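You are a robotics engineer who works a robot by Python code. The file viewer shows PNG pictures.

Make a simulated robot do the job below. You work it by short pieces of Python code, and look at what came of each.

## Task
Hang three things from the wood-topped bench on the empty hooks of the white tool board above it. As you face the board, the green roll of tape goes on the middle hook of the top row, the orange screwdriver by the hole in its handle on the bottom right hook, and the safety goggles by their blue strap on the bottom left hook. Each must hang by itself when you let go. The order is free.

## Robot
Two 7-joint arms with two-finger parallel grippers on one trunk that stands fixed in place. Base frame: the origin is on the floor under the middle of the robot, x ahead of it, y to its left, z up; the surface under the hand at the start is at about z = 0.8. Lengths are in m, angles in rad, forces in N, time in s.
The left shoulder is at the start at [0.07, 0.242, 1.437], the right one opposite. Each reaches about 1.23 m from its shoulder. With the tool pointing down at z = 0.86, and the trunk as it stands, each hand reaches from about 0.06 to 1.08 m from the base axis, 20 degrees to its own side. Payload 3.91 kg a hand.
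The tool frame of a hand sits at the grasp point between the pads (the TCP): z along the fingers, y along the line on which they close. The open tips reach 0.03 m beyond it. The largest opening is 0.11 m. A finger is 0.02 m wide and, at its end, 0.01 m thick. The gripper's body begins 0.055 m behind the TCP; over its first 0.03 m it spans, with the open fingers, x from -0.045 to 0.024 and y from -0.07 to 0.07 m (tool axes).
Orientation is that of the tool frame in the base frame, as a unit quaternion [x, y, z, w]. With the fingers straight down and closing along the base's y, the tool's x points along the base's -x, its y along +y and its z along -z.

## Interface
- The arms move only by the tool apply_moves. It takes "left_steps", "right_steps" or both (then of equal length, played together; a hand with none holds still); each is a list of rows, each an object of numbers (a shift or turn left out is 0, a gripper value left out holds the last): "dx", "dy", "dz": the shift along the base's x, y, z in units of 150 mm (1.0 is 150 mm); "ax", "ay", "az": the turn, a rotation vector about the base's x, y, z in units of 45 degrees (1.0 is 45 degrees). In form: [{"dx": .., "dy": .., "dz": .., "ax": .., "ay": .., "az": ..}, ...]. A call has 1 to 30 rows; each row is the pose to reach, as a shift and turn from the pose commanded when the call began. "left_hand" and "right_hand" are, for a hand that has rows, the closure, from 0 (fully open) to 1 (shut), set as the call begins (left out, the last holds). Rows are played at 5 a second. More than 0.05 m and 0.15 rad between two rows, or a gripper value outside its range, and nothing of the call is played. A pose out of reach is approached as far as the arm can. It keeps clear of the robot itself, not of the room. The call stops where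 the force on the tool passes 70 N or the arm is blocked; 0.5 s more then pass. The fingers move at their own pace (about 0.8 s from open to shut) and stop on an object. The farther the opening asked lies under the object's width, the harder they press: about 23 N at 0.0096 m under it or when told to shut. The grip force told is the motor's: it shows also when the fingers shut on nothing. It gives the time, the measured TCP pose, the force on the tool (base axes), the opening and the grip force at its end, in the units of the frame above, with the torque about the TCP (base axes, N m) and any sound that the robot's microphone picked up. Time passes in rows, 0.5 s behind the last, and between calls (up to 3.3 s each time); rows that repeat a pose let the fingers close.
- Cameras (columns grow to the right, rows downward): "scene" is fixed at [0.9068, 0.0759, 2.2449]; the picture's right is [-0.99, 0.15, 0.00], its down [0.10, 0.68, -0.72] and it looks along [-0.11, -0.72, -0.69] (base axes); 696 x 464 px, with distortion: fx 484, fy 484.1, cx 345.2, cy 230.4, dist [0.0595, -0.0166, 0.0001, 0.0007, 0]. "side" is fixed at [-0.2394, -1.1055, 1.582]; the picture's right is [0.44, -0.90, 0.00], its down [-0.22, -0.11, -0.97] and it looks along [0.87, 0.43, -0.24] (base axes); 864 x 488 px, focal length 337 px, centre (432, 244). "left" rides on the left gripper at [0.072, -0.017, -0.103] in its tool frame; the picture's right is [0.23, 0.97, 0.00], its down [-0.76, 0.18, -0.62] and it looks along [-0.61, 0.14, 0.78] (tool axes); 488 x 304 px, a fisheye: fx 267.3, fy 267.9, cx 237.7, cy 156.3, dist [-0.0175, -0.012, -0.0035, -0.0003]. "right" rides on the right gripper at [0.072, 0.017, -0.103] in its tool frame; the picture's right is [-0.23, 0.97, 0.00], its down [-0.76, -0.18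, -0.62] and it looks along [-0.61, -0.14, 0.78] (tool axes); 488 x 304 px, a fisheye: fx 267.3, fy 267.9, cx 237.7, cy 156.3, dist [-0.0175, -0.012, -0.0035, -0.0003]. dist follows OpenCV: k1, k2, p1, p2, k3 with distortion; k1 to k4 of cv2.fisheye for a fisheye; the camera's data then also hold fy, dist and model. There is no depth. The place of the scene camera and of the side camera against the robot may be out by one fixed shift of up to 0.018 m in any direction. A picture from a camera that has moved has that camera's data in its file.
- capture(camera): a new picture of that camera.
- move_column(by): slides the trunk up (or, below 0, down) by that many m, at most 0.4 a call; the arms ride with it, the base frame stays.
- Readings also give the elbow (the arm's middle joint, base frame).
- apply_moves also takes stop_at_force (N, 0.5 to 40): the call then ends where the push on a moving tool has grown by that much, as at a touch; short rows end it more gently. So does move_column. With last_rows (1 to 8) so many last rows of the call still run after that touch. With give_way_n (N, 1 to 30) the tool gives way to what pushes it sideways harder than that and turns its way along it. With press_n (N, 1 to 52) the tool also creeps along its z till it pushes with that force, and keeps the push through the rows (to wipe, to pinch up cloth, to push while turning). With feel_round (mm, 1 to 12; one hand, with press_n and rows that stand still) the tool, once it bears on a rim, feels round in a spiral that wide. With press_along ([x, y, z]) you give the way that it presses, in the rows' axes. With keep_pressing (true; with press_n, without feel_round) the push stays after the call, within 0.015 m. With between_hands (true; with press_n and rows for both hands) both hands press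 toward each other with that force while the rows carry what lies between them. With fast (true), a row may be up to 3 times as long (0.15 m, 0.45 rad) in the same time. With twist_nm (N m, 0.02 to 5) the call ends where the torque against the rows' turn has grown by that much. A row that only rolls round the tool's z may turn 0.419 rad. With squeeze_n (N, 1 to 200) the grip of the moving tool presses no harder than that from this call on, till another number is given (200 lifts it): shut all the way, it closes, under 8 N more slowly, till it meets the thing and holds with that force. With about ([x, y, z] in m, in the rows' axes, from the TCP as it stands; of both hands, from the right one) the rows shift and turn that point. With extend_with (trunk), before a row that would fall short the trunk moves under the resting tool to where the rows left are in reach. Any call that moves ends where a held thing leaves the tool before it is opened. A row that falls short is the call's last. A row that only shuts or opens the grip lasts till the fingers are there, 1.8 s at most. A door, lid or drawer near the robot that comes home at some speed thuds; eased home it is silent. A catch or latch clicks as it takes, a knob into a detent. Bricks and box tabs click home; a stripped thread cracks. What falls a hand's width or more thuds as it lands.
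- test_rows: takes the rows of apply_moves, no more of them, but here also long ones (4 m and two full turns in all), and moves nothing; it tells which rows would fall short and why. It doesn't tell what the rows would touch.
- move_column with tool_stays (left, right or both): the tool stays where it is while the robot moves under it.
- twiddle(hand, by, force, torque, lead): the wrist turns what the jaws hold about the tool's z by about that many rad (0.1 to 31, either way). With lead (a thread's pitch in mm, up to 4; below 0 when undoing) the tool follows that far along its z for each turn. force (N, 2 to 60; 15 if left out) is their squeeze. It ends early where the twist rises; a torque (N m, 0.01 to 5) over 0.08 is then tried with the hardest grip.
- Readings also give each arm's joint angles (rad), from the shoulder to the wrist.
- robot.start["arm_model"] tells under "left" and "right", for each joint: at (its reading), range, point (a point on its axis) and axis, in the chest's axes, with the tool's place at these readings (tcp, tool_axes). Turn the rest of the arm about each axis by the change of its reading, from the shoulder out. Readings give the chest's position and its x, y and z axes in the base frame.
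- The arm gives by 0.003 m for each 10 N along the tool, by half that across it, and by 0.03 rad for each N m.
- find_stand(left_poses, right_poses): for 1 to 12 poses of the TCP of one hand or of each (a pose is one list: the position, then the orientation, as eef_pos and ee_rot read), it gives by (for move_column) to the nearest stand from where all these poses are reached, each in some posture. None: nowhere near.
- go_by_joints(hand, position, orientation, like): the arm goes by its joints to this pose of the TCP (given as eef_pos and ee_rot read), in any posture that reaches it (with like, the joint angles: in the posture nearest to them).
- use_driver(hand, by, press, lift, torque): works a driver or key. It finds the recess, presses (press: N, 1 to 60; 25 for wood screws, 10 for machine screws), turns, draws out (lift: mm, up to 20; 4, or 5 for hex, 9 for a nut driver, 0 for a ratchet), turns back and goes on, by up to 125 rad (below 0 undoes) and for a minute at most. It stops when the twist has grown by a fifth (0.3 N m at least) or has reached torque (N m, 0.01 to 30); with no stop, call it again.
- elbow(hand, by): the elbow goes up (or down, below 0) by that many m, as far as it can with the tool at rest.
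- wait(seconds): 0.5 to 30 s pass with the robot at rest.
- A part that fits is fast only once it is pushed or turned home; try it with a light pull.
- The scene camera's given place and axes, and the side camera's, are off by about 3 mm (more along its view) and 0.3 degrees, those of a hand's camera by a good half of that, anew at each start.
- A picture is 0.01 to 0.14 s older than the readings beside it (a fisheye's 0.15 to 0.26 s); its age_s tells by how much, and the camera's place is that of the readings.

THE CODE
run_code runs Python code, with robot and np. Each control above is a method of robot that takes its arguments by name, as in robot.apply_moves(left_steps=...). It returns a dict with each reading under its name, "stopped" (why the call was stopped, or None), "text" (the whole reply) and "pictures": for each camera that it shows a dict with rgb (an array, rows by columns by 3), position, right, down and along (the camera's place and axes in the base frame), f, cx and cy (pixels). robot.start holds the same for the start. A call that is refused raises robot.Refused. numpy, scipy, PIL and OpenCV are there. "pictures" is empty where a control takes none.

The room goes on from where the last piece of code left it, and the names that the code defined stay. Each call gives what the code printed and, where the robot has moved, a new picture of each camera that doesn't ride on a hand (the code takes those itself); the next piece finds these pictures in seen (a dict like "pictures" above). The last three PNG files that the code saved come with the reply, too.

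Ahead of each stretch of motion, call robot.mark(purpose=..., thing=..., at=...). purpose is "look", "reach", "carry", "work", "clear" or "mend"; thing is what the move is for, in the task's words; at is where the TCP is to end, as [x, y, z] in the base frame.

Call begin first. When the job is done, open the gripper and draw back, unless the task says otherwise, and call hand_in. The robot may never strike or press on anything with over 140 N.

Request:
begin()

```text
The code runs in /workdir/runs/start0.
t: 0.0
left_eef_pos: [0.7328, -0.1045, 1.8578]
left_ee_rot: [0.0, 1.0, 0.0, 0.0]
left_ft_force: [0.1, 0.3, 0.2]
left_torque: [0.02, -0.02, 0.02]
left_width: 0.1099
left_grasp_force: 0.0
left_joint angles: [2.428, 0.087, -1.778, 0.958, -0.787, 1.95, -2.204]
left_elbow: [0.4294, 0.2511, 1.8445]
right_eef_pos: [0.5061, -0.532, 1.8205]
right_ee_rot: [0.0, 1.0, 0.001, 0.0]
right_ft_force: [0.1, 0.9, 0.2]
right_torque: [0.0, -0.01, 0.01]
right_width: 0.11
right_grasp_force: 0.1
right_joint angles: [0.152, 2.313, 0.354, 1.621, 2.393, -1.934, 0.295]
right_elbow: [0.0495, -0.6333, 1.8116]
trunk travel left (down, up): [-0.882, 0.058]
chest position: [0.0082, -0.0057, 1.4367]
chest axes: [[1.0, 0.0004, -0.0069], [-0.0004, 1.0, 0.0041], [0.0069, -0.0041, 1.0]]
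at 0 s; pictures: scene, side
```

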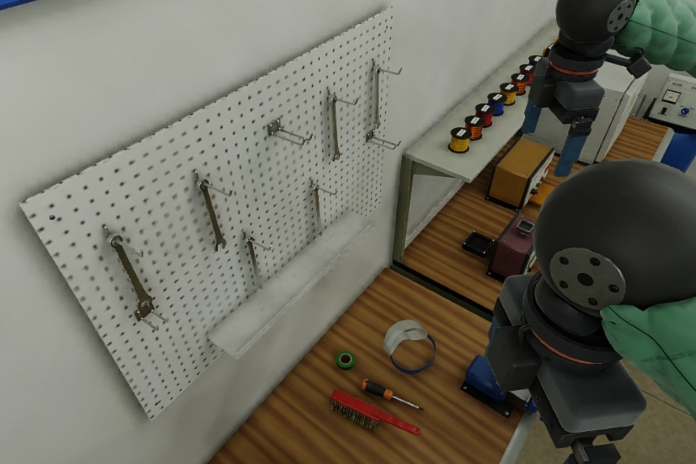

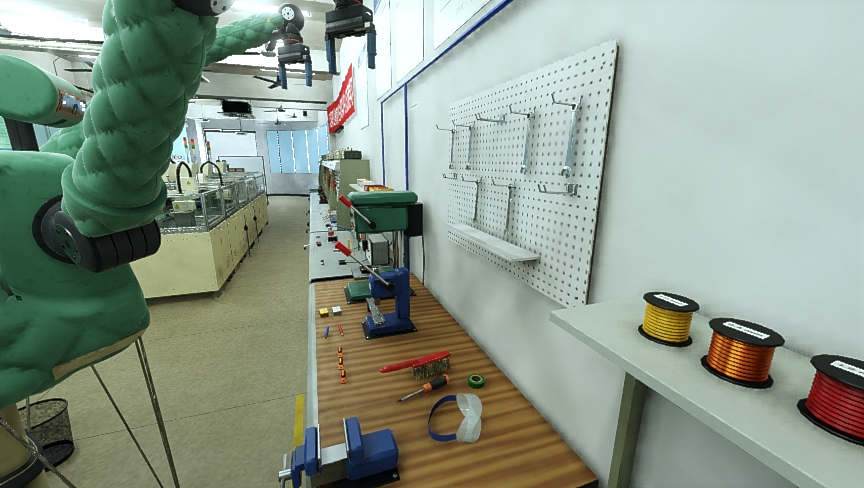

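```python
import numpy as np, cv2, os
from PIL import Image
s=robot.start
for k,v in s.items():
    if k not in('pictures',): print(k, v)
for c,p in s['pictures'].items():
    print(c,{k:(v if k!='rgb' else v.shape) for k,v in p.items()})
def up(p,box,sc,name):
    im=Image.fromarray(p['rgb']).crop(box)
    im=im.resize((im.width*sc,im.height*sc),Image.BICUBIC); im.save(name)
P0=s['pictures']
up(P0['scene'],(0,0,440,440),3,'a.png')
up(P0['side'],(400,20,660,320),4,'b.png')
up(P0['side'],(260,290,560,488),4,'c.png')
print([m for m in dir(robot) if not m.startswith('_')])
```

```text
stopped None
text t: 0.0
left_eef_pos: [0.7328, -0.1045, 1.8578]
left_ee_rot: [0.0, 1.0, 0.0, 0.0]
left_ft_force: [0.1, 0.3, 0.2]
left_torque: [0.02, -0.02, 0.02]
left_width: 0.1099
left_grasp_force: 0.0
left_joint angles: [2.428, 0.087, -1.778, 0.958, -0.787, 1.95, -2.204]
left_elbow: [0.4294, 0.2511, 1.8445]
right_eef_pos: [0.5061, -0.532, 1.8205]
right_ee_rot: [0.0, 1.0, 0.001, 0.0]
right_ft_force: [0.1, 0.9, 0.2]
right_torque: [0.0, -0.01, 0.01]
right_width: 0.11
right_grasp_force: 0.1
right_joint angles: [0.152, 2.313, 0.354, 1.621, 2.393, -1.934, 0.295]
right_elbow: [0.0495, -0.6333, 1.8116]
trunk travel left (down, up): [-0.882, 0.058]
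chest position: [0.0082, -0.0057, 1.4367]
chest axes: [[1.0, 0.0004, -0.0069], [-0.0004, 1.0, 0.0041], [0.0069, -0.0041, 1.0]]
t 0.0
left_eef_pos [0.7328, -0.1045, 1.8578]
left_ee_rot [0.0, 1.0, 0.0, 0.0]
left_ft_force [0.1, 0.3, 0.2]
left_torque [0.02, -0.02, 0.02]
left_width 0.1099
left_grasp_force 0.0
left_joint angles [2.428, 0.087, -1.778, 0.958, -0.787, 1.95, -2.204]
left_elbow [0.4294, 0.2511, 1.8445]
right_eef_pos [0.5061, -0.532, 1.8205]
right_ee_rot [0.0, 1.0, 0.001, 0.0]
right_ft_force [0.1, 0.9, 0.2]
right_torque [0.0, -0.01, 0.01]
right_width 0.11
right_grasp_force 0.1
right_joint angles [0.152, 2.313, 0.354, 1.621, 2.393, -1.934, 0.295]
right_elbow [0.0495, -0.6333, 1.8116]
trunk travel left (down, up) [-0.882, 0.058]
chest position [0.0082, -0.0057, 1.4367]
chest axes [[1.0, 0.0004, -0.0069], [-0.0004, 1.0, 0.0041], [0.0069, -0.0041, 1.0]]
arm_model {'left': {'at': [2.42828, 0.08657, -1.77867, 0.95731, -0.78627, 1.94988, -2.20453], 'range': [[-1.15192, 2.96706], [-0.40143, 2.56563], [-2.56563, 2.56563], [0.03491, 2.51327], [-2.86234, 2.86234], [-2.00713, 2.00713], [-3.00197, 3.00197]], 'point': [[0.0601, 0.1617, 0.0005], [0.0601, 0.2484, 0.0001], [0.165, 0.2629, 0.123], [0.4176, 0.2606, 0.4074], [0.5199, 0.165, 0.4929], [0.7051, -0.0881, 0.6227], [0.7058, -0.0885, 0.5677]], 'axis': [[0.0, -1.0, 0.0041], [-0.7607, 0.0027, 0.6491], [-0.6466, -0.0896, -0.7575], [0.7328, 0.2029, -0.6495], [-0.5455, 0.7458, -0.3824], [0.8056, 0.5925, 0.0063], [-0.013, 0.007, 0.9999]], 'slides': [False, False, False, False, False, False, False], 'tcp': [0.7075, -0.0895, 0.4327], 'tool_axes': [[-0.9999, -0.0004, -0.013], [-0.0004, 1.0, -0.0071], [0.013, -0.007, -0.9999]]}, 'right': {'at': [0.15115, 2.31186, 0.3543, 1.62211, 2.39232, -1.9333, 0.29409], 'range': [[-1.15192, 2.96706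], [-0.40143, 2.56563], [-2.56563, 2.56563], [0.03491, 2.51327], [-2.86234, 2.86234], [-2.00713, 2.00713], [-3.00197, 3.00197]], 'point': [[0.0601, -0.15, 0.0018], [0.0601, -0.2366, 0.0021], [0.0428, -0.3559, 0.1108], [0.0355, -0.6254, 0.3791], [0.1754, -0.6085, 0.463], [0.4776, -0.5158, 0.5867], [0.4783, -0.5162, 0.5318]], 'axis': [[0.0, -1.0, 0.0041], [-0.9875, -0.0006, -0.1574], [-0.1063, -0.735, 0.6697], [-0.4516, 0.6357, 0.6261], [0.8901, 0.2732, 0.3647], [0.2892, -0.9572, 0.0111], [0.0135, -0.0075, -0.9999]], 'slides': [False, False, False, False, False, False, False], 'tcp': [0.4801, -0.5172, 0.3968], 'tool_axes': [[-0.9999, 0.0006, -0.0135], [0.0007, 1.0, -0.0075], [0.0135, -0.0075, -0.9999]]}}
scene {'position': array([0.9068, 0.0759, 2.2449]), 'right': array([-0.9893,  0.1457,  0.    ]), 'down': array([ 0.1005,  0.6824, -0.724 ]), 'along': array([-0.1055, -0.7163, -0.6898]), 'f': 484.0, 'cx': 345.2, 'cy': 230.4, 'fy': 484.1, 'dist': array([ 0.0595, -0.0166,  0.0001,  0.0007,  0.    ]), 'model': 'radial', 'age_s': 0.1, 'rgb': (464, 696, 3)}
right {'position': array([ 0.432 , -0.5153,  1.9243]), 'right': array([ 2.275e-01,  9.738e-01, -2.000e-04]), 'down': array([ 0.7626, -0.178 ,  0.6219]), 'along': array([ 0.6056, -0.1416, -0.7831]), 'f': 267.3, 'cx': 237.7, 'cy': 156.3, 'fy': 267.9, 'dist': array([-0.0175, -0.012 , -0.0035, -0.0003]), 'model': 'fisheye', 'age_s': 0.225, 'rgb': (304, 488, 3)}
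left {'position': array([ 0.6617, -0.1211,  1.9596]), 'right': array([-0.2285,  0.9736,  0.0019]), 'down': array([0.7624, 0.1778, 0.6221]), 'along': array([ 0.6054,  0.1436, -0.7829]), 'f': 267.3, 'cx': 237.7, 'cy': 156.3, 'fy': 267.9, 'dist': array([-0.0175, -0.012 , -0.0035, -0.0003]), 'model': 'fisheye', 'age_s': 0.193, 'rgb': (304, 488, 3)}
side {'position': array([-0.2394, -1.1055,  1.582 ]), 'right': array([ 0.4384, -0.8988,  0.    ]), 'down': array([-0.2178, -0.1062, -0.9702]), 'along': array([ 0.872 ,  0.4253, -0.2423]), 'f': 337.2, 'cx': 432.0, 'cy': 244.0, 'age_s': 0.091, 'rgb': (488, 864, 3)}
['Refused', 'start']
at 0 s; pictures: a.png, b.png, c.png
```

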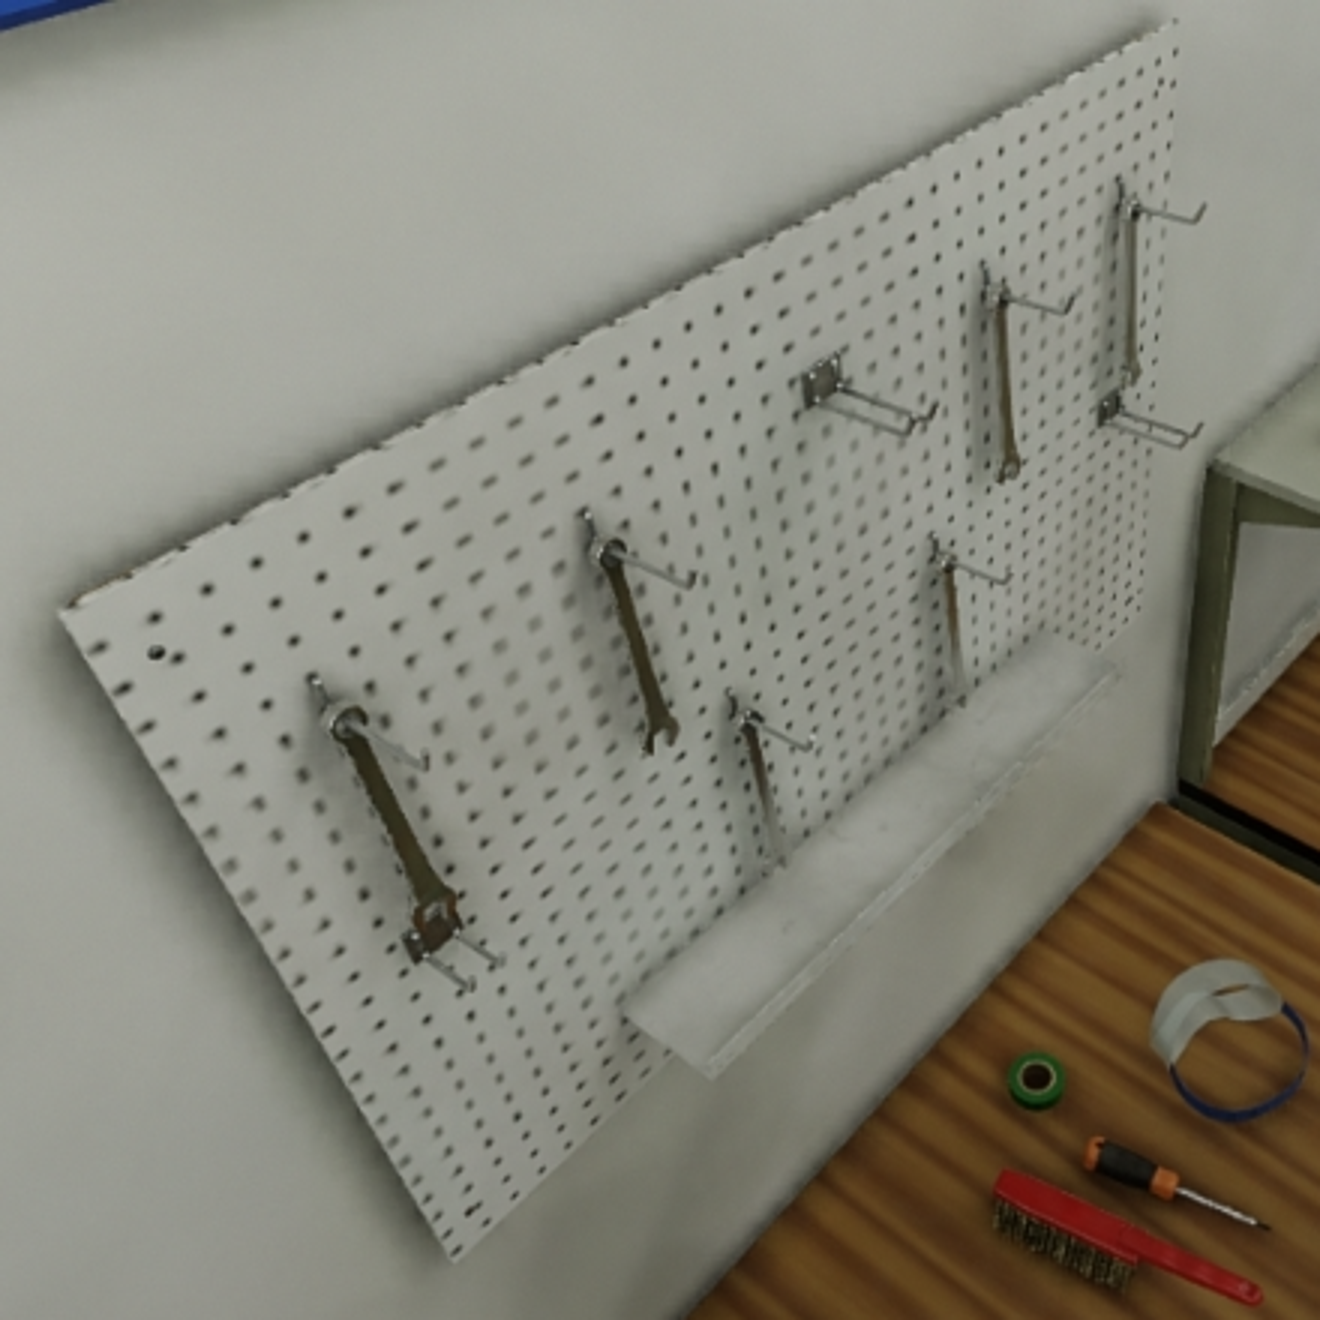

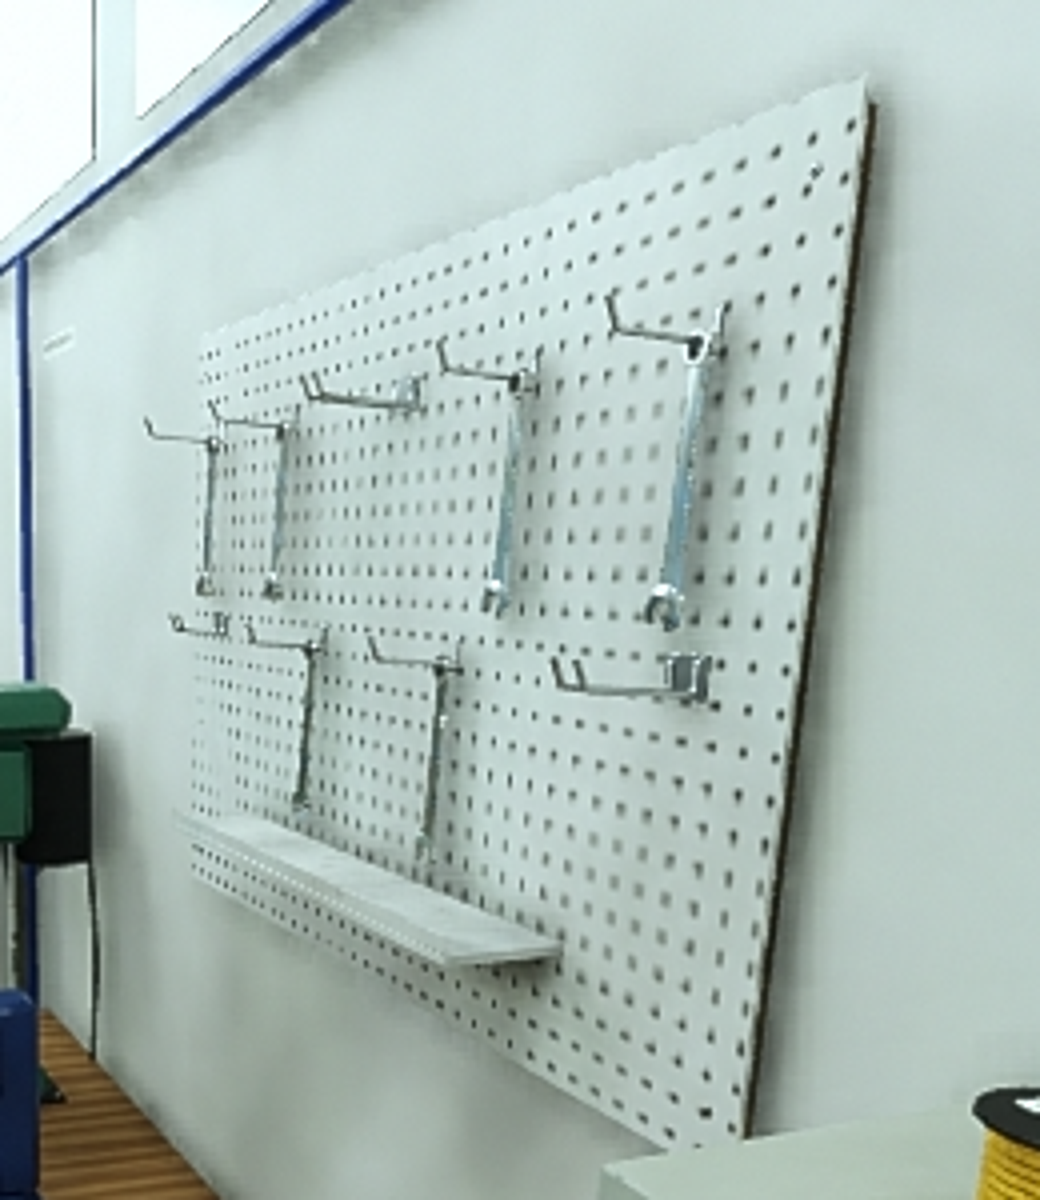

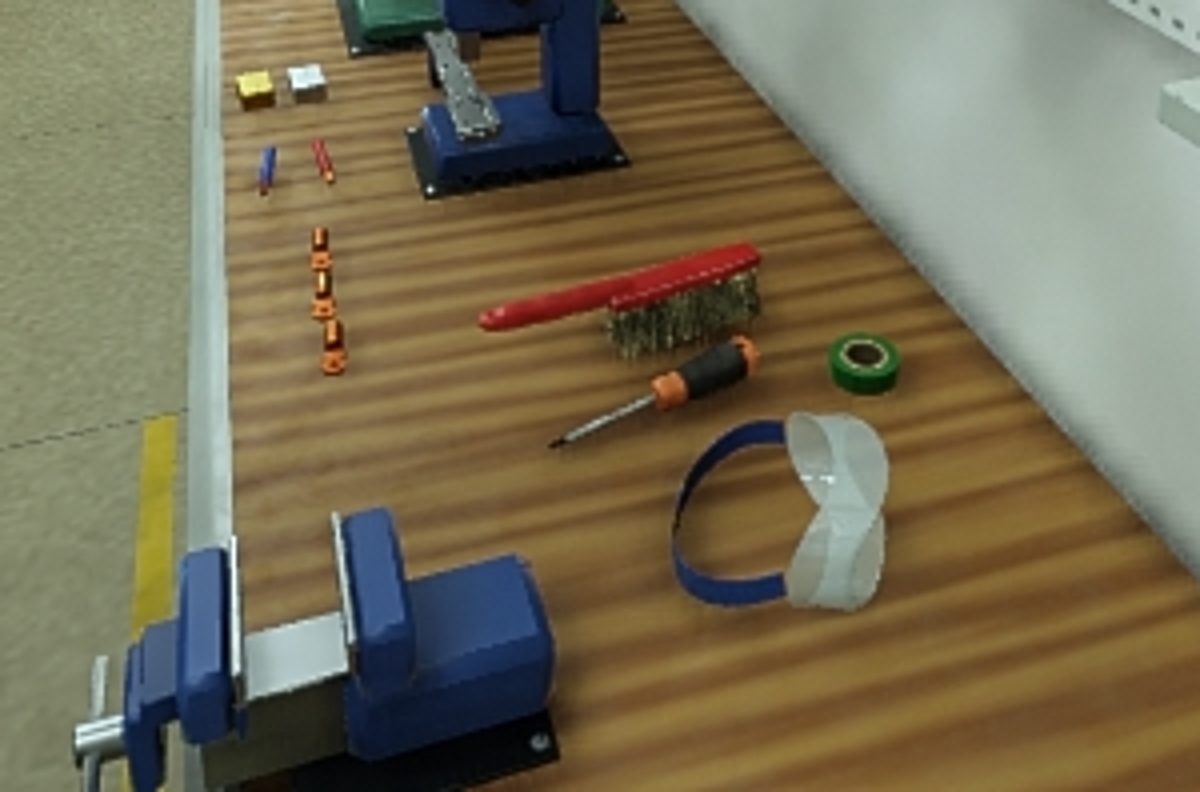

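```python
from scipy.spatial.transform import Rotation as Rot
def K(p): return np.array([[p['f'],0,p['cx']],[0,p.get('fy',p['f']),p['cy']],[0,0,1.]])
def Rc(p):
    M=np.array([p['right'],p['down'],p['along']],float).T
    u,_,vt=np.linalg.svd(M); return u@vt
def ray(p,uv):
    uv=np.array(uv,float).reshape(1,1,2)
    m=p.get('model')
    if m=='fisheye': n=cv2.fisheye.undistortPoints(uv,K(p),np.array(p['dist'],float)).ravel()
    elif m=='radial': n=cv2.undistortPoints(uv,K(p),np.array(p['dist'],float)).ravel()
    else: n=np.array([(uv[0,0,0]-p['cx'])/p['f'],(uv[0,0,1]-p['cy'])/p['f']])
    d=Rc(p)@np.array([n[0],n[1],1.]); return np.array(p['position'],float),d/np.linalg.norm(d)
def proj(p,X):
    X=np.atleast_2d(np.array(X,float)); Xc=(X-np.array(p['position']))@Rc(p)
    m=p.get('model')
    if m=='fisheye':
        r=np.hypot(Xc[:,0],Xc[:,1]); th=np.arctan2(r,Xc[:,2]); k=p['dist']
        td=th*(1+k[0]*th**2+k[1]*th**4+k[2]*th**6+k[3]*th**8)
        o=np.c_[p['cx']+p['f']*td*Xc[:,0]/np.maximum(r,1e-9),p['cy']+p['fy']*td*Xc[:,1]/np.maximum(r,1e-9)]
    elif m=='radial': o=cv2.projectPoints(Xc,np.zeros(3),np.zeros(3),K(p),np.array(p['dist'],float))[0].reshape(-1,2)
    else: o=np.c_[p['cx']+p['f']*Xc[:,0]/Xc[:,2],p['cy']+p['f']*Xc[:,1]/Xc[:,2]]
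    return o if len(o)>1 else o[0]
def tri(*obs):
    A=np.zeros((3,3));b=np.zeros(3);rs=[]
    for p,uv in obs:
        o,d=ray(p,uv);M=np.eye(3)-np.outer(d,d);A+=M;b+=M@o;rs.append((o,M))
    X=np.linalg.solve(A,b); return X,[float(np.linalg.norm(M@(X-o))) for o,M in rs]
def onz(p,uv,z):
    o,d=ray(p,uv); return o+d*(z-o[2])/d[2]
def onplane(p,uv,p0,n):
    o,d=ray(p,uv); return o+d*((np.array(p0)-o)@n)/(d@n)
np.set_printoptions(precision=4,suppress=True,linewidth=150)
S,D=P0['scene'],P0['side']
a=lambda x,y:((x+.5)/3-.5,(y+.5)/3-.5)
b=lambda x,y:(400+(x+.5)/4-.5,20+(y+.5)/4-.5)
c=lambda x,y:(260+(x+.5)/4-.5,290+(y+.5)/4-.5)
for n,u,v in [('TL',a(60,610),b(199,333)),('TR',a(1177,18),b(866,73)),('BL',a(455,1262),b(188,880)),
 ('tape',a(1037,1076),c(865,355)),('sd tip',a(1270,1227),c(549,446)),('sd butt',a(1088,1150),c(757,350)),
 ('brush end',a(1260,1297),c(480,323)),('midplate',a(823,380),b(411,392)),('BRplate',a(1110,407),b(687,677)),('BLplate',a(428,938),b(222,625)),
 ('mid tipL',a(914,415),b(303,376)),('mid tipR',a(937,402),b(314,374)),('BR tipL',a(1188,432),b(555,660)),('BR tipR',a(1201,423),b(576,661)),('TRhooktip',a(1205,204),b(609,297)),('TLhooktip',a(426,750),b(146,418))]:
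    print(n,*tri((S,u),(D,v)))
up(P0['left'],(0,0,488,304),2,'a.png');up(P0['right'],(0,0,488,304),2,'b.png')
up(S,(310,300,460,450),7,'c.png')
```

```text
TL [ 1.2512 -0.4656  1.8302] [0.0007134727063521298, 0.0007134727063522936]
TR [ 0.6208 -1.1064  1.8264] [0.0019300500017087779, 0.0019300500017084624]
BL [ 1.2501 -0.4656  1.2035] [0.006744622872814162, 0.006744622872814563]
tape [ 0.7775 -0.7869  0.8249] [0.0028575480272542623, 0.0028575480272541266]
sd tip [ 0.5654 -0.5879  0.8136] [0.003131460981821434, 0.003131460981821377]
sd butt [ 0.7386 -0.6953  0.8245] [0.0006209838780706941, 0.0006209838780707541]
brush end [ 0.607  -0.4944  0.8744] [0.0034849774398504115, 0.0034849774398500438]
midplate [ 0.9246 -0.7964  1.7171] [2.9707732717981323e-05, 2.970773271754337e-05]
BRplate [ 0.6733 -1.0467  1.5131] [0.001521837842540888, 0.0015218378425412994]
BLplate [ 1.1969 -0.5215  1.5123] [0.0008629743393970368, 0.0008629743393973241]
mid tipL [ 0.8682 -0.723   1.7289] [0.0020160465425383784, 0.0020160465425385988]
mid tipR [ 0.852  -0.7377  1.7278] [0.002031365999107568, 0.0020313659991073284]
BR tipL [ 0.6168 -0.976   1.5257] [0.0025286599050036492, 0.002528659905003352]
BR tipR [ 0.6022 -0.9897  1.5257] [0.0016079883533629234, 0.0016079883533632528]
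TRhooktip [ 0.6162 -0.9898  1.7279] [0.00179223153447368, 0.0017922315344739493]
TLhooktip [ 1.1285 -0.4591  1.7303] [0.0017382034738464322, 0.0017382034738462847]
at 0 s; pictures: a.png, b.png, c.png
```

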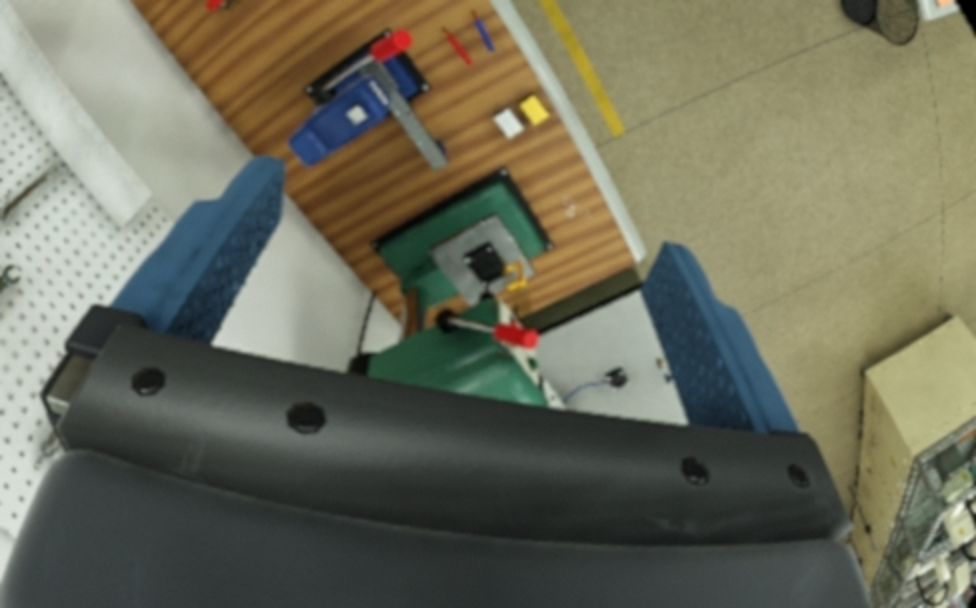

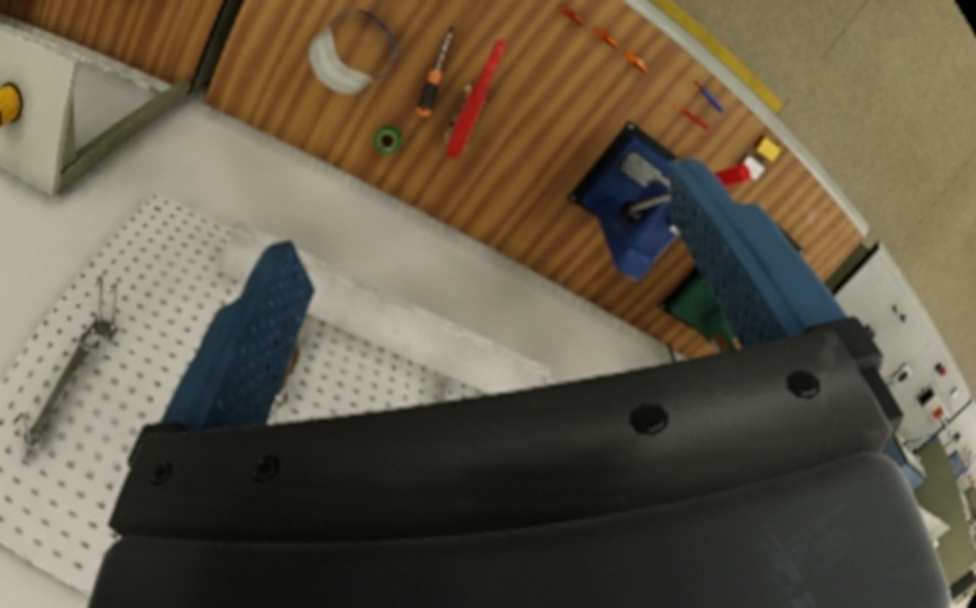

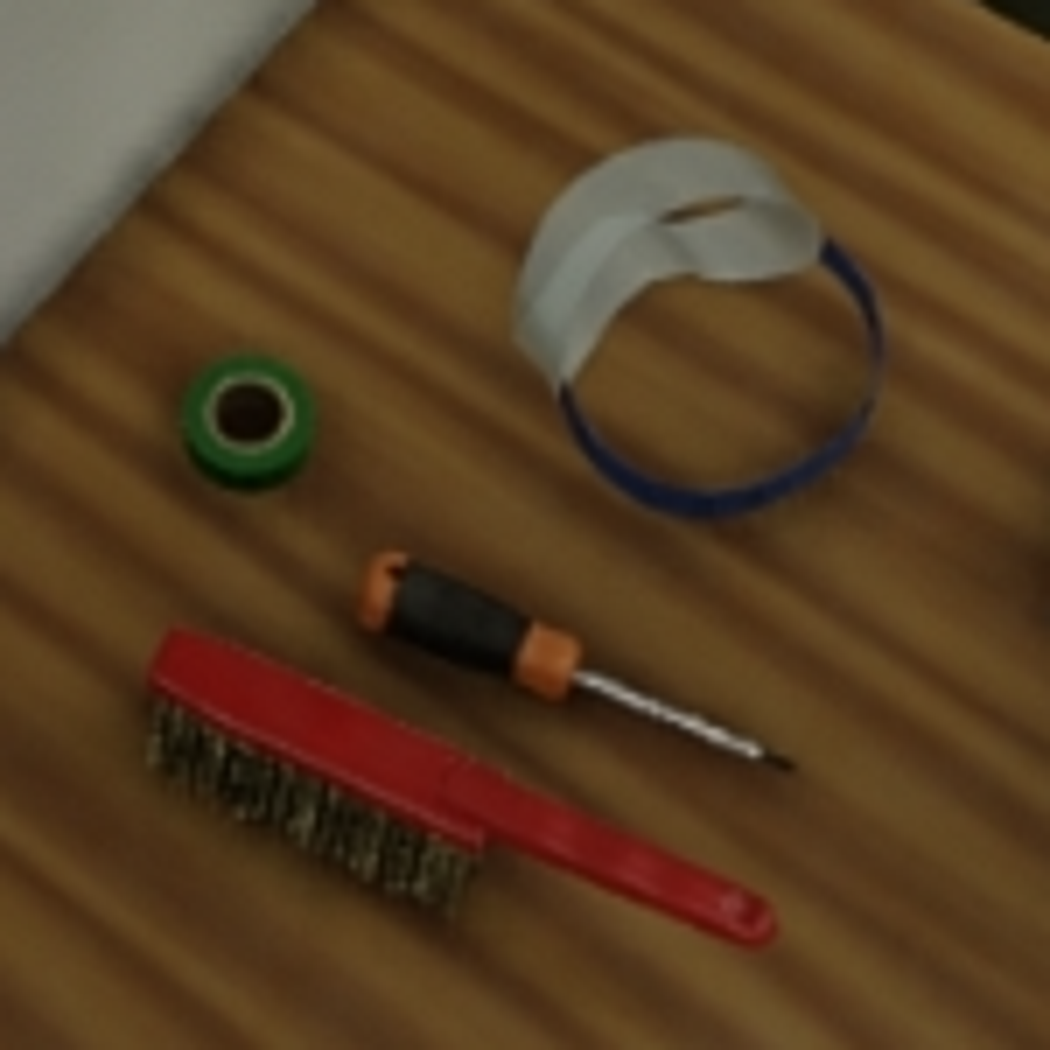

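```python
from PIL import ImageDraw
def crop(p,cx,cy,w,h,sc,pts=None,lines=None,gain=1.0,rs=Image.BICUBIC):
    x0=int(round(cx-w/2));y0=int(round(cy-h/2))
    im=Image.fromarray(np.clip(p['rgb'].astype(float)*gain,0,255).astype(np.uint8)).crop((x0,y0,x0+w,y0+h)).resize((w*sc,h*sc),rs)
    d=ImageDraw.Draw(im)
    f=lambda q:((q[0]-x0+.5)*sc,(q[1]-y0+.5)*sc)
    step=5 if w<=60 else (10 if w<=140 else 20)
    for x in range((x0//step+1)*step,x0+w,step):
        X=f((x,0))[0]; d.line([X,0,X,6],fill='yellow'); d.text((X-8,7),str(x),fill='yellow')
    for y in range((y0//step+1)*step,y0+h,step):
        Y=f((0,y))[1]; d.line([0,Y,6,Y],fill='yellow'); d.text((8,Y-5),str(y),fill='yellow')
    if pts is not None:
        for q in np.atleast_2d(proj(p,pts)):
            X,Y=f(q); d.ellipse([X-2,Y-2,X+2,Y+2],fill='red')
    if lines is not None:
        for L in lines:
            d.line([f(q) for q in np.atleast_2d(proj(p,L))],fill='red',width=1)
    return im
def sheet(ims,name,cols=3):
    w=max(i.width for i in ims);h=max(i.height for i in ims);rows=(len(ims)+cols-1)//cols
    o=Image.new('RGB',(w*min(cols,len(ims)),h*rows))
    for k,i in enumerate(ims): o.paste(i,((k%cols)*w,(k//cols)*h))
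    o.save(name)
R0=P0['right']
hk={'mid':[0.89,-0.765,1.72],'BR':[0.64,-1.015,1.515],'BL':[1.16,-0.49,1.515]}
sheet([crop(p,*proj(p,X),56,44,9) for X in hk.values() for p in (S,D)],'a.png',2)
sheet([crop(p,*proj(p,X),40,40,12,gain=1.3) for X in ([0.715,-0.68,0.82],[0.7775,-0.7869,0.82]) for p in (S,D,R0)],'b.png',3)
sheet([crop(R0,*proj(R0,hk['BR']),50,50,10)]+[crop(p,*proj(p,[0.6,-0.83,0.83]),70,70,7,gain=1.2) for p in (S,D,R0)],'c.png',2)
```

```text
at 0 s; pictures: a.png, b.png, c.png
```

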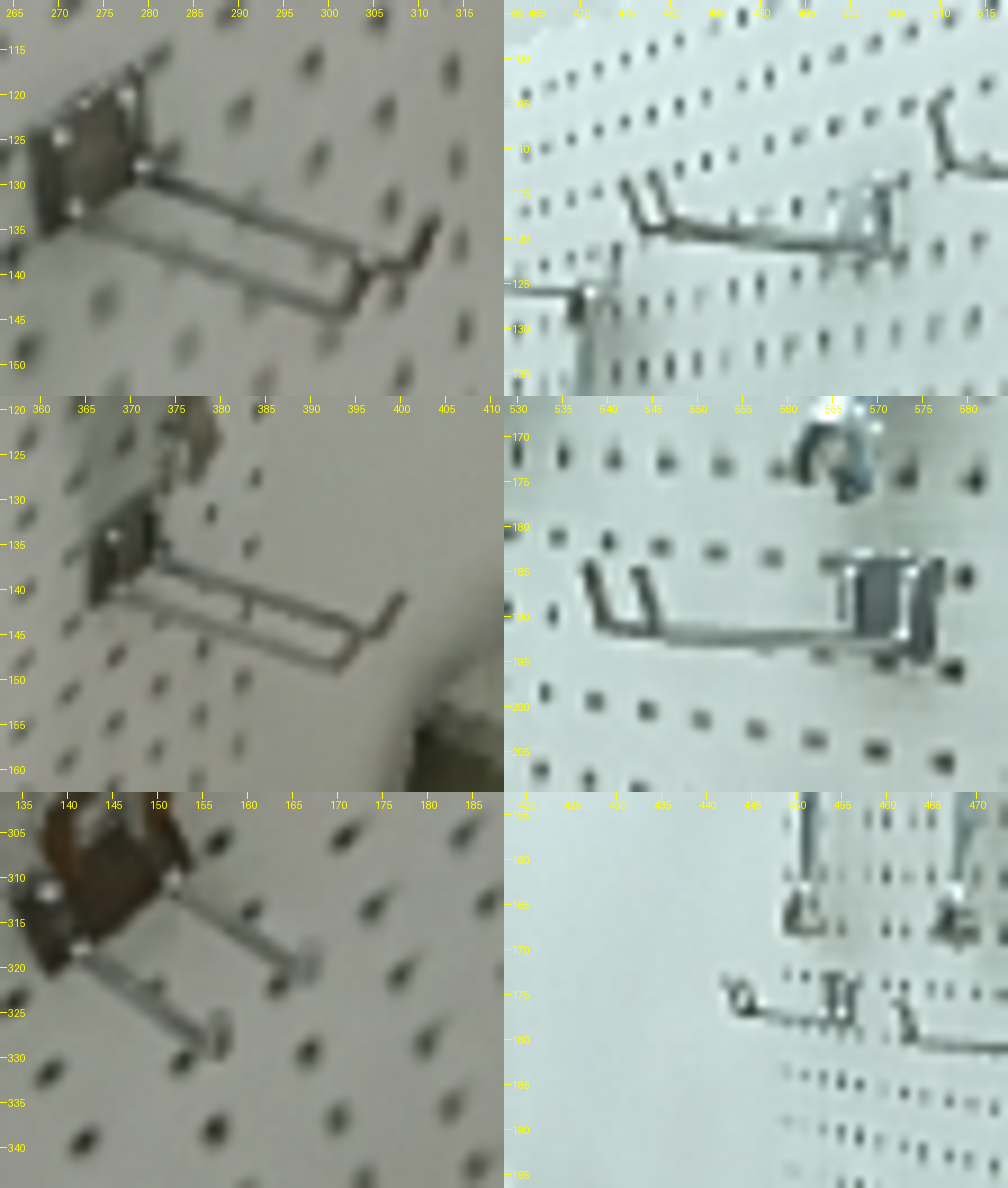

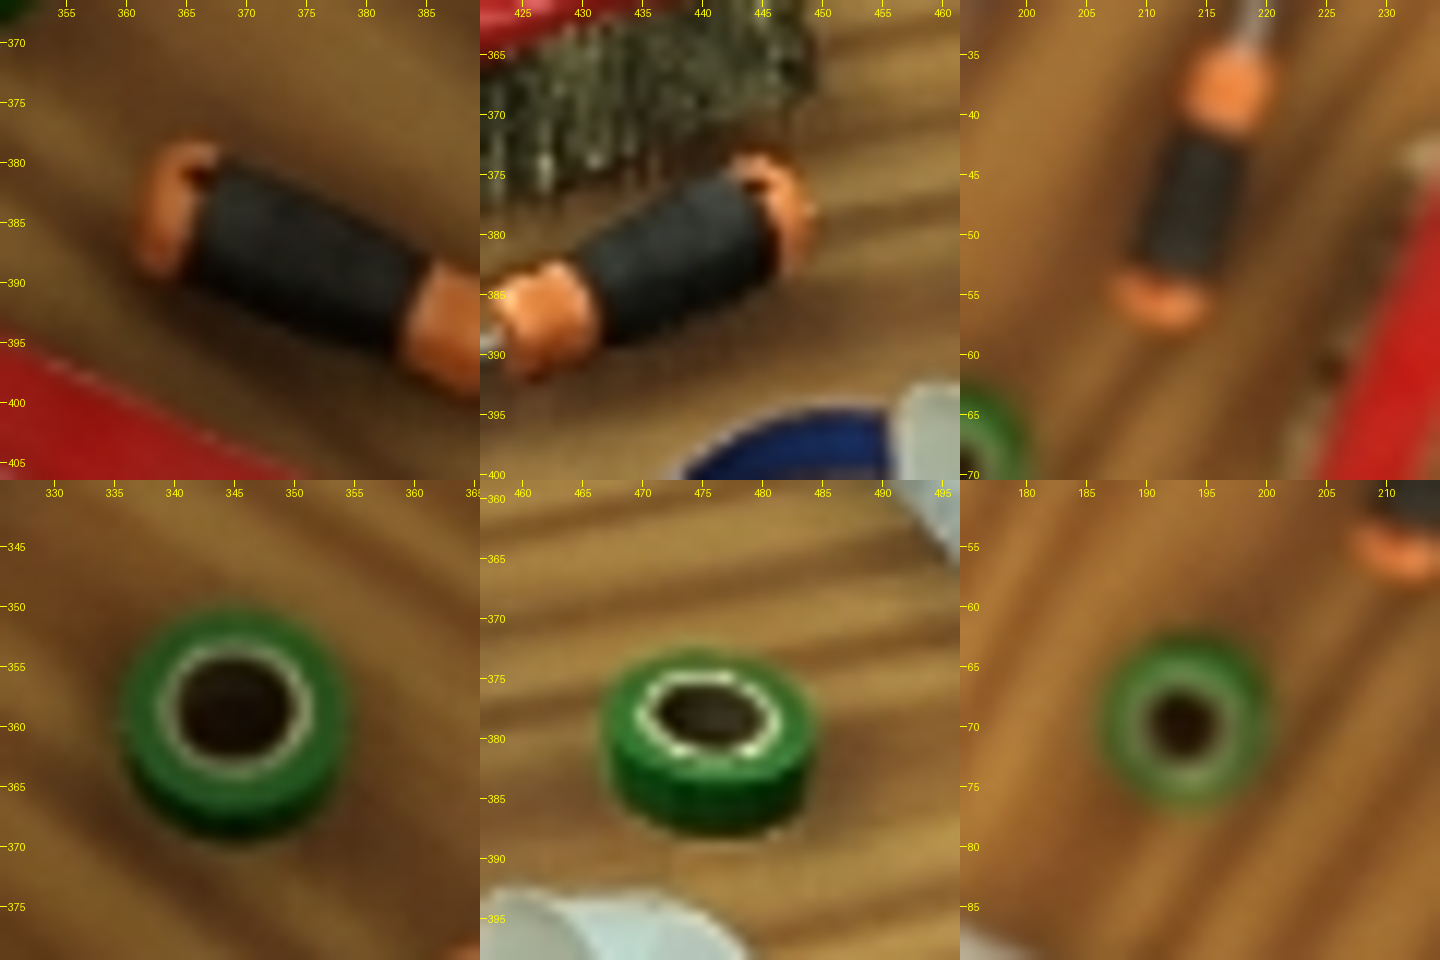

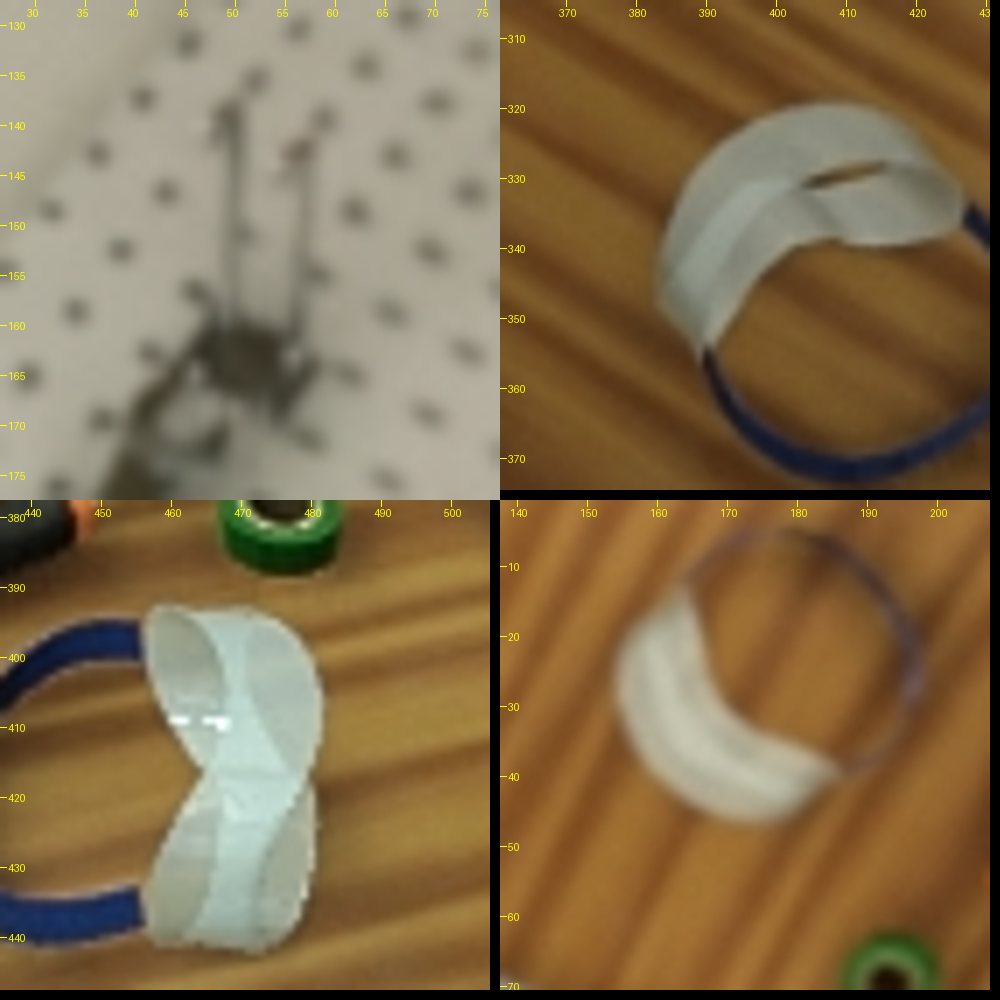

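```python
ang=np.arctan2(1.1064-0.4656,1.2512-0.6208)
print(np.degrees(ang), np.degrees(np.arctan2(1.0467-0.5215,1.1969-0.6733)))
ang=np.radians(45.3)
V=np.array([np.cos(ang),np.sin(ang),0]);U=np.array([np.sin(ang),-np.cos(ang),0]);Z=np.array([0,0,1.])
B=np.array([U,V,Z]).T   # board frame -> base
tb=lambda X:np.array(X)@B
fb=lambda x:np.array(x)@B.T
def T(n,*o):
    X,e=tri(*o); print(n,'base',X,'uvz',tb(X),np.round(e,4)); return X
T('mid L tip',(S,(304.3,138.5)),(D,(474.8,113.5)))
T('mid L bend',(S,(301.5,144.7)),(D,(477,119)))
T('mid L root',(S,(272,133.3)),(D,(499,121)))
T('mid R tip',(S,(311.8,134)),(D,(478,112.8)))
T('mid R bend',(S,(309.5,139.3)),(D,(480,118.3)))
T('mid R root',(S,(279.3,128.3)),(D,(502.6,121)))
T('BR L tip',(S,(395.6,144.5)),(D,(537.8,184.3)))
T('BR L bend',(S,(393,148.8)),(D,(539.7,191.2)))
T('BR L root',(S,(368.6,140.3)),(D,(566.8,192)))
T('BR R tip',(S,(400.2,140.8)),(D,(543.4,184.8)))
T('BR R bend',(S,(397.3,145.2)),(D,(545.5,192.2)))
T('BR R root',(S,(373,137)),(D,(573,193)))
T('BR R bend3',(S,(397.3,145.2)),(D,(545.5,192.2)),(R0,(50,138)))
T('BR L bend3',(S,(393,148.8)),(D,(539.7,191.2)),(R0,(57.3,142)))
T('BL L tip',(S,(157,325)),(D,(442,173.2)))
T('BL L bend',(S,(156,329.5)),(D,(443.3,176.7)))
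T('BL L root',(S,(141.3,318.3)),(D,(453,178)))
T('BL R tip',(S,(167.3,317)),(D,(444,173.3)))
T('BL R bend',(S,(166,321)),(D,(445.3,177)))
T('BL R root',(S,(151.6,310.5)),(D,(455,178)))
T('hole',(S,(365.8,381)),(D,(444.5,376)))
T('tape',(S,(345.1,358.4)),(D,(475.5,378)))
T('tape3',(S,(345.1,358.4)),(D,(475.5,378)),(R0,(193.2,69.7)))
T('sd neck',(S,(392.5,397.2)),(D,(423.3,389)))
T('sd neck3',(S,(392.5,397.2)),(D,(423.3,389)),(R0,(218,34.2)))
T('sd butt',(S,(361.5,383.5)),(D,(448.3,377.6)))
T('sd butt3',(S,(361.5,383.5)),(D,(448.3,377.6)),(R0,(210.6,57.6)))
T('strap L',(S,(390,354.5)),(D,(455.8,397.5)))
T('strap R',(S,(427,335)),(D,(455.6,436)))
T('strap L3',(S,(390,354.5)),(D,(455.8,397.5)),(R0,(186,39.5)))
T('strap R3',(S,(427,335)),(D,(455.6,436)),(R0,(164,13)))
for X in ([0.7775,-0.7869,0.8249],):print(proj(R0,X))
for p,q in [(S,(335.5,358.6)),(S,(354.6,358.6)),(S,(340,358.4)),(S,(350.2,358.4))]: print(onz(p,q,0.825))
for q in [(164,13),(169,7.5),(178,5),(186,8),(192,14),(197,24),(196,31),(191,37),(186,39.5),(154,26),(160,41),(174,47)]: print(q,tb(onz(R0,q,0.84)))
for n,u,v in [('shelf FL',a(712,1076),b(175,818)),('shelf FR',a(1120,668),b(444,960)),('brush hd',a(1000,1183),c(757,253)),('brush end',a(1260,1297),c(480,323)),('sd tip',a(1270,1227),c(549,446)),('rshelf',(471,179),(550,312)),('rshelf back',(404,153),(640,295)),('bench corner',(388,268),(598,479))]: T(n,(S,u),(D,v))
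print(tb(s['left_eef_pos']),tb(s['right_eef_pos']),tb([0.07,.242,1.437]),tb([0.07,-.242,1.437]))
```

```text
45.46874041293296 45.08740768125821
mid L tip base [ 0.8684 -0.7208  1.7293] uvz [1.1243 0.0985 1.7293] [0.0019 0.0019]
mid L bend base [ 0.8744 -0.7267  1.7125] uvz [1.1327 0.0986 1.7125] [0.0015 0.0015]
mid L root base [ 0.93   -0.7844  1.7081] uvz [1.2127 0.0966 1.7081] [0.0006 0.0006]
mid R tip base [ 0.8526 -0.7367  1.7284] uvz [1.1242 0.076  1.7284] [0.0014 0.0014]
mid R bend base [ 0.8573 -0.7427  1.7125] uvz [1.1318 0.0751 1.7125] [0.0019 0.0019]
mid R root base [ 0.9144 -0.8013  1.7068] uvz [1.2135 0.0736 1.7068] [0.0016 0.0016]
BR L tip base [ 0.6176 -0.9739  1.5256] uvz [ 1.1241 -0.2578  1.5256] [0.0016 0.0016]
BR L bend base [ 0.6222 -0.979   1.509 ] uvz [ 1.1309 -0.2582  1.509 ] [0.0018 0.0018]
BR L root base [ 0.6778 -1.0364  1.5045] uvz [ 1.2108 -0.2599  1.5045] [0.0014 0.0014]
BR R tip base [ 0.6018 -0.9891  1.5258] uvz [ 1.1235 -0.2798  1.5258] [0.0015 0.0015]
BR R bend base [ 0.607  -0.9948  1.5085] uvz [ 1.1312 -0.2801  1.5085] [0.0018 0.0018]
BR R root base [ 0.6626 -1.0519  1.5038] uvz [ 1.2109 -0.2816  1.5038] [0.0012 0.0012]
BR R bend3 base [ 0.6052 -0.9958  1.5084] uvz [ 1.1306 -0.2822  1.5084] [0.0022 0.0022 0.0017]
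BR L bend3 base [ 0.6206 -0.98    1.5089] uvz [ 1.1305 -0.2601  1.5089] [0.0021 0.0022 0.0015]
BL L tip base [ 1.1605 -0.475   1.5261] uvz [1.159  0.4786 1.5261] [0.0032 0.0032]
BL L bend base [ 1.1669 -0.4782  1.5102] uvz [1.1658 0.4809 1.5102] [0.0027 0.0027]
BL L root base [ 1.1988 -0.5121  1.5039] uvz [1.2124 0.4792 1.5039] [0.0029 0.0029]
BL R tip base [ 1.1453 -0.4909  1.5259] uvz [1.1594 0.4566 1.5259] [0.0025 0.0025]
BL R bend base [ 1.1517 -0.4947  1.5099] uvz [1.1666 0.4585 1.5099] [0.0027 0.0027]
BL R root base [ 1.183  -0.5278  1.5046] uvz [1.2121 0.4569 1.5046] [0.0022 0.0022]
hole base [ 0.7255 -0.6887  0.8378] uvz [1.0001 0.0208 0.8378] [0.0043 0.0043]
tape base [ 0.7782 -0.7857  0.8259] uvz [ 1.1058 -0.0111  0.8259] [0.0033 0.0033]
tape3 base [ 0.7749 -0.7887  0.8263] uvz [ 1.1056 -0.0155  0.8263] [0.0049 0.0048 0.0057]
sd neck base [ 0.6519 -0.6381  0.8161] uvz [0.9122 0.005  0.8161] [0.0006 0.0006]
sd neck3 base [ 0.649  -0.6424  0.8166] uvz [ 0.9132 -0.0001  0.8166] [0.0047 0.0038 0.007 ]
sd butt base [ 0.7404 -0.6939  0.8218] uvz [1.0143 0.0275 0.8218] [0.001 0.001]
sd butt3 base [ 0.7388 -0.6982  0.8224] uvz [1.0162 0.0234 0.8224] [0.0038 0.0043 0.0069]
strap L base [ 0.6314 -0.7686  0.8434] uvz [ 0.9894 -0.1022  0.8434] [0.0029 0.0029]
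strap R base [ 0.4896 -0.826   0.841 ] uvz [ 0.929  -0.2428  0.841 ] [0.0033 0.0033]
strap L3 base [ 0.6293 -0.7722  0.8443] uvz [ 0.9904 -0.1063  0.8443] [0.0038 0.0051 0.0058]
strap R3 base [ 0.4895 -0.8282  0.8417] uvz [ 0.9304 -0.2444  0.8417] [0.002  0.0051 0.0039]
[194.9738  70.5282]
[ 0.8114 -0.7934  0.825 ]
[ 0.7487 -0.7842  0.825 ]
[ 0.7965 -0.792   0.825 ]
[ 0.763  -0.7871  0.825 ]
(164, 13) [ 0.9342 -0.247   0.84  ]
(169, 7.5) [ 0.9042 -0.239   0.84  ]
(178, 5) [ 0.8785 -0.2107  0.84  ]
(186, 8) [ 0.8752 -0.1756  0.84  ]
(192, 14) [ 0.8864 -0.1419  0.84  ]
(197, 24) [ 0.9142 -0.1034  0.84  ]
(196, 31) [ 0.9425 -0.0925  0.84  ]
(191, 37) [ 0.9752 -0.0983  0.84  ]
(186, 39.5) [ 0.9947 -0.1116  0.84  ]
(154, 26) [ 1.0031 -0.2604  0.84  ]
(160, 41) [ 1.0515 -0.2078  0.84  ]
(174, 47) [ 1.048  -0.1417  0.84  ]
shelf FL base [ 1.056  -0.527   1.3149] uvz [1.1212 0.3682 1.3149] [0.0009 0.0009]
shelf FR base [ 0.6801 -0.9081  1.3116] uvz [ 1.1221 -0.1671  1.3116] [0.0048 0.0048]
brush hd base [ 0.8367 -0.654   0.8566] uvz [1.0547 0.1236 0.8566] [0.0006 0.0006]
brush end base [ 0.607  -0.4944  0.8744] uvz [0.7792 0.0756 0.8744] [0.0035 0.0035]
sd tip base [ 0.5654 -0.5879  0.8136] uvz [ 0.8154 -0.0202  0.8136] [0.0031 0.0031]
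rshelf base [ 0.3467 -1.0529  1.3214] uvz [ 0.9871 -0.5046  1.3214] [0.0011 0.0011]
rshelf back base [ 0.5199 -1.2092  1.322 ] uvz [ 1.22   -0.4938  1.322 ] [0.0074 0.0074]
bench corner base [ 0.5502 -1.1812  0.8056] uvz [ 1.222  -0.4526  0.8056] [0.0017 0.0017]
[0.5944 0.4412 1.8578] [ 0.7339 -0.0222  1.8205] [-0.1205  0.2213  1.437 ] [ 0.22   -0.1228  1.437 ]
at 0 s; pictures: none, as the robot has not moved
```

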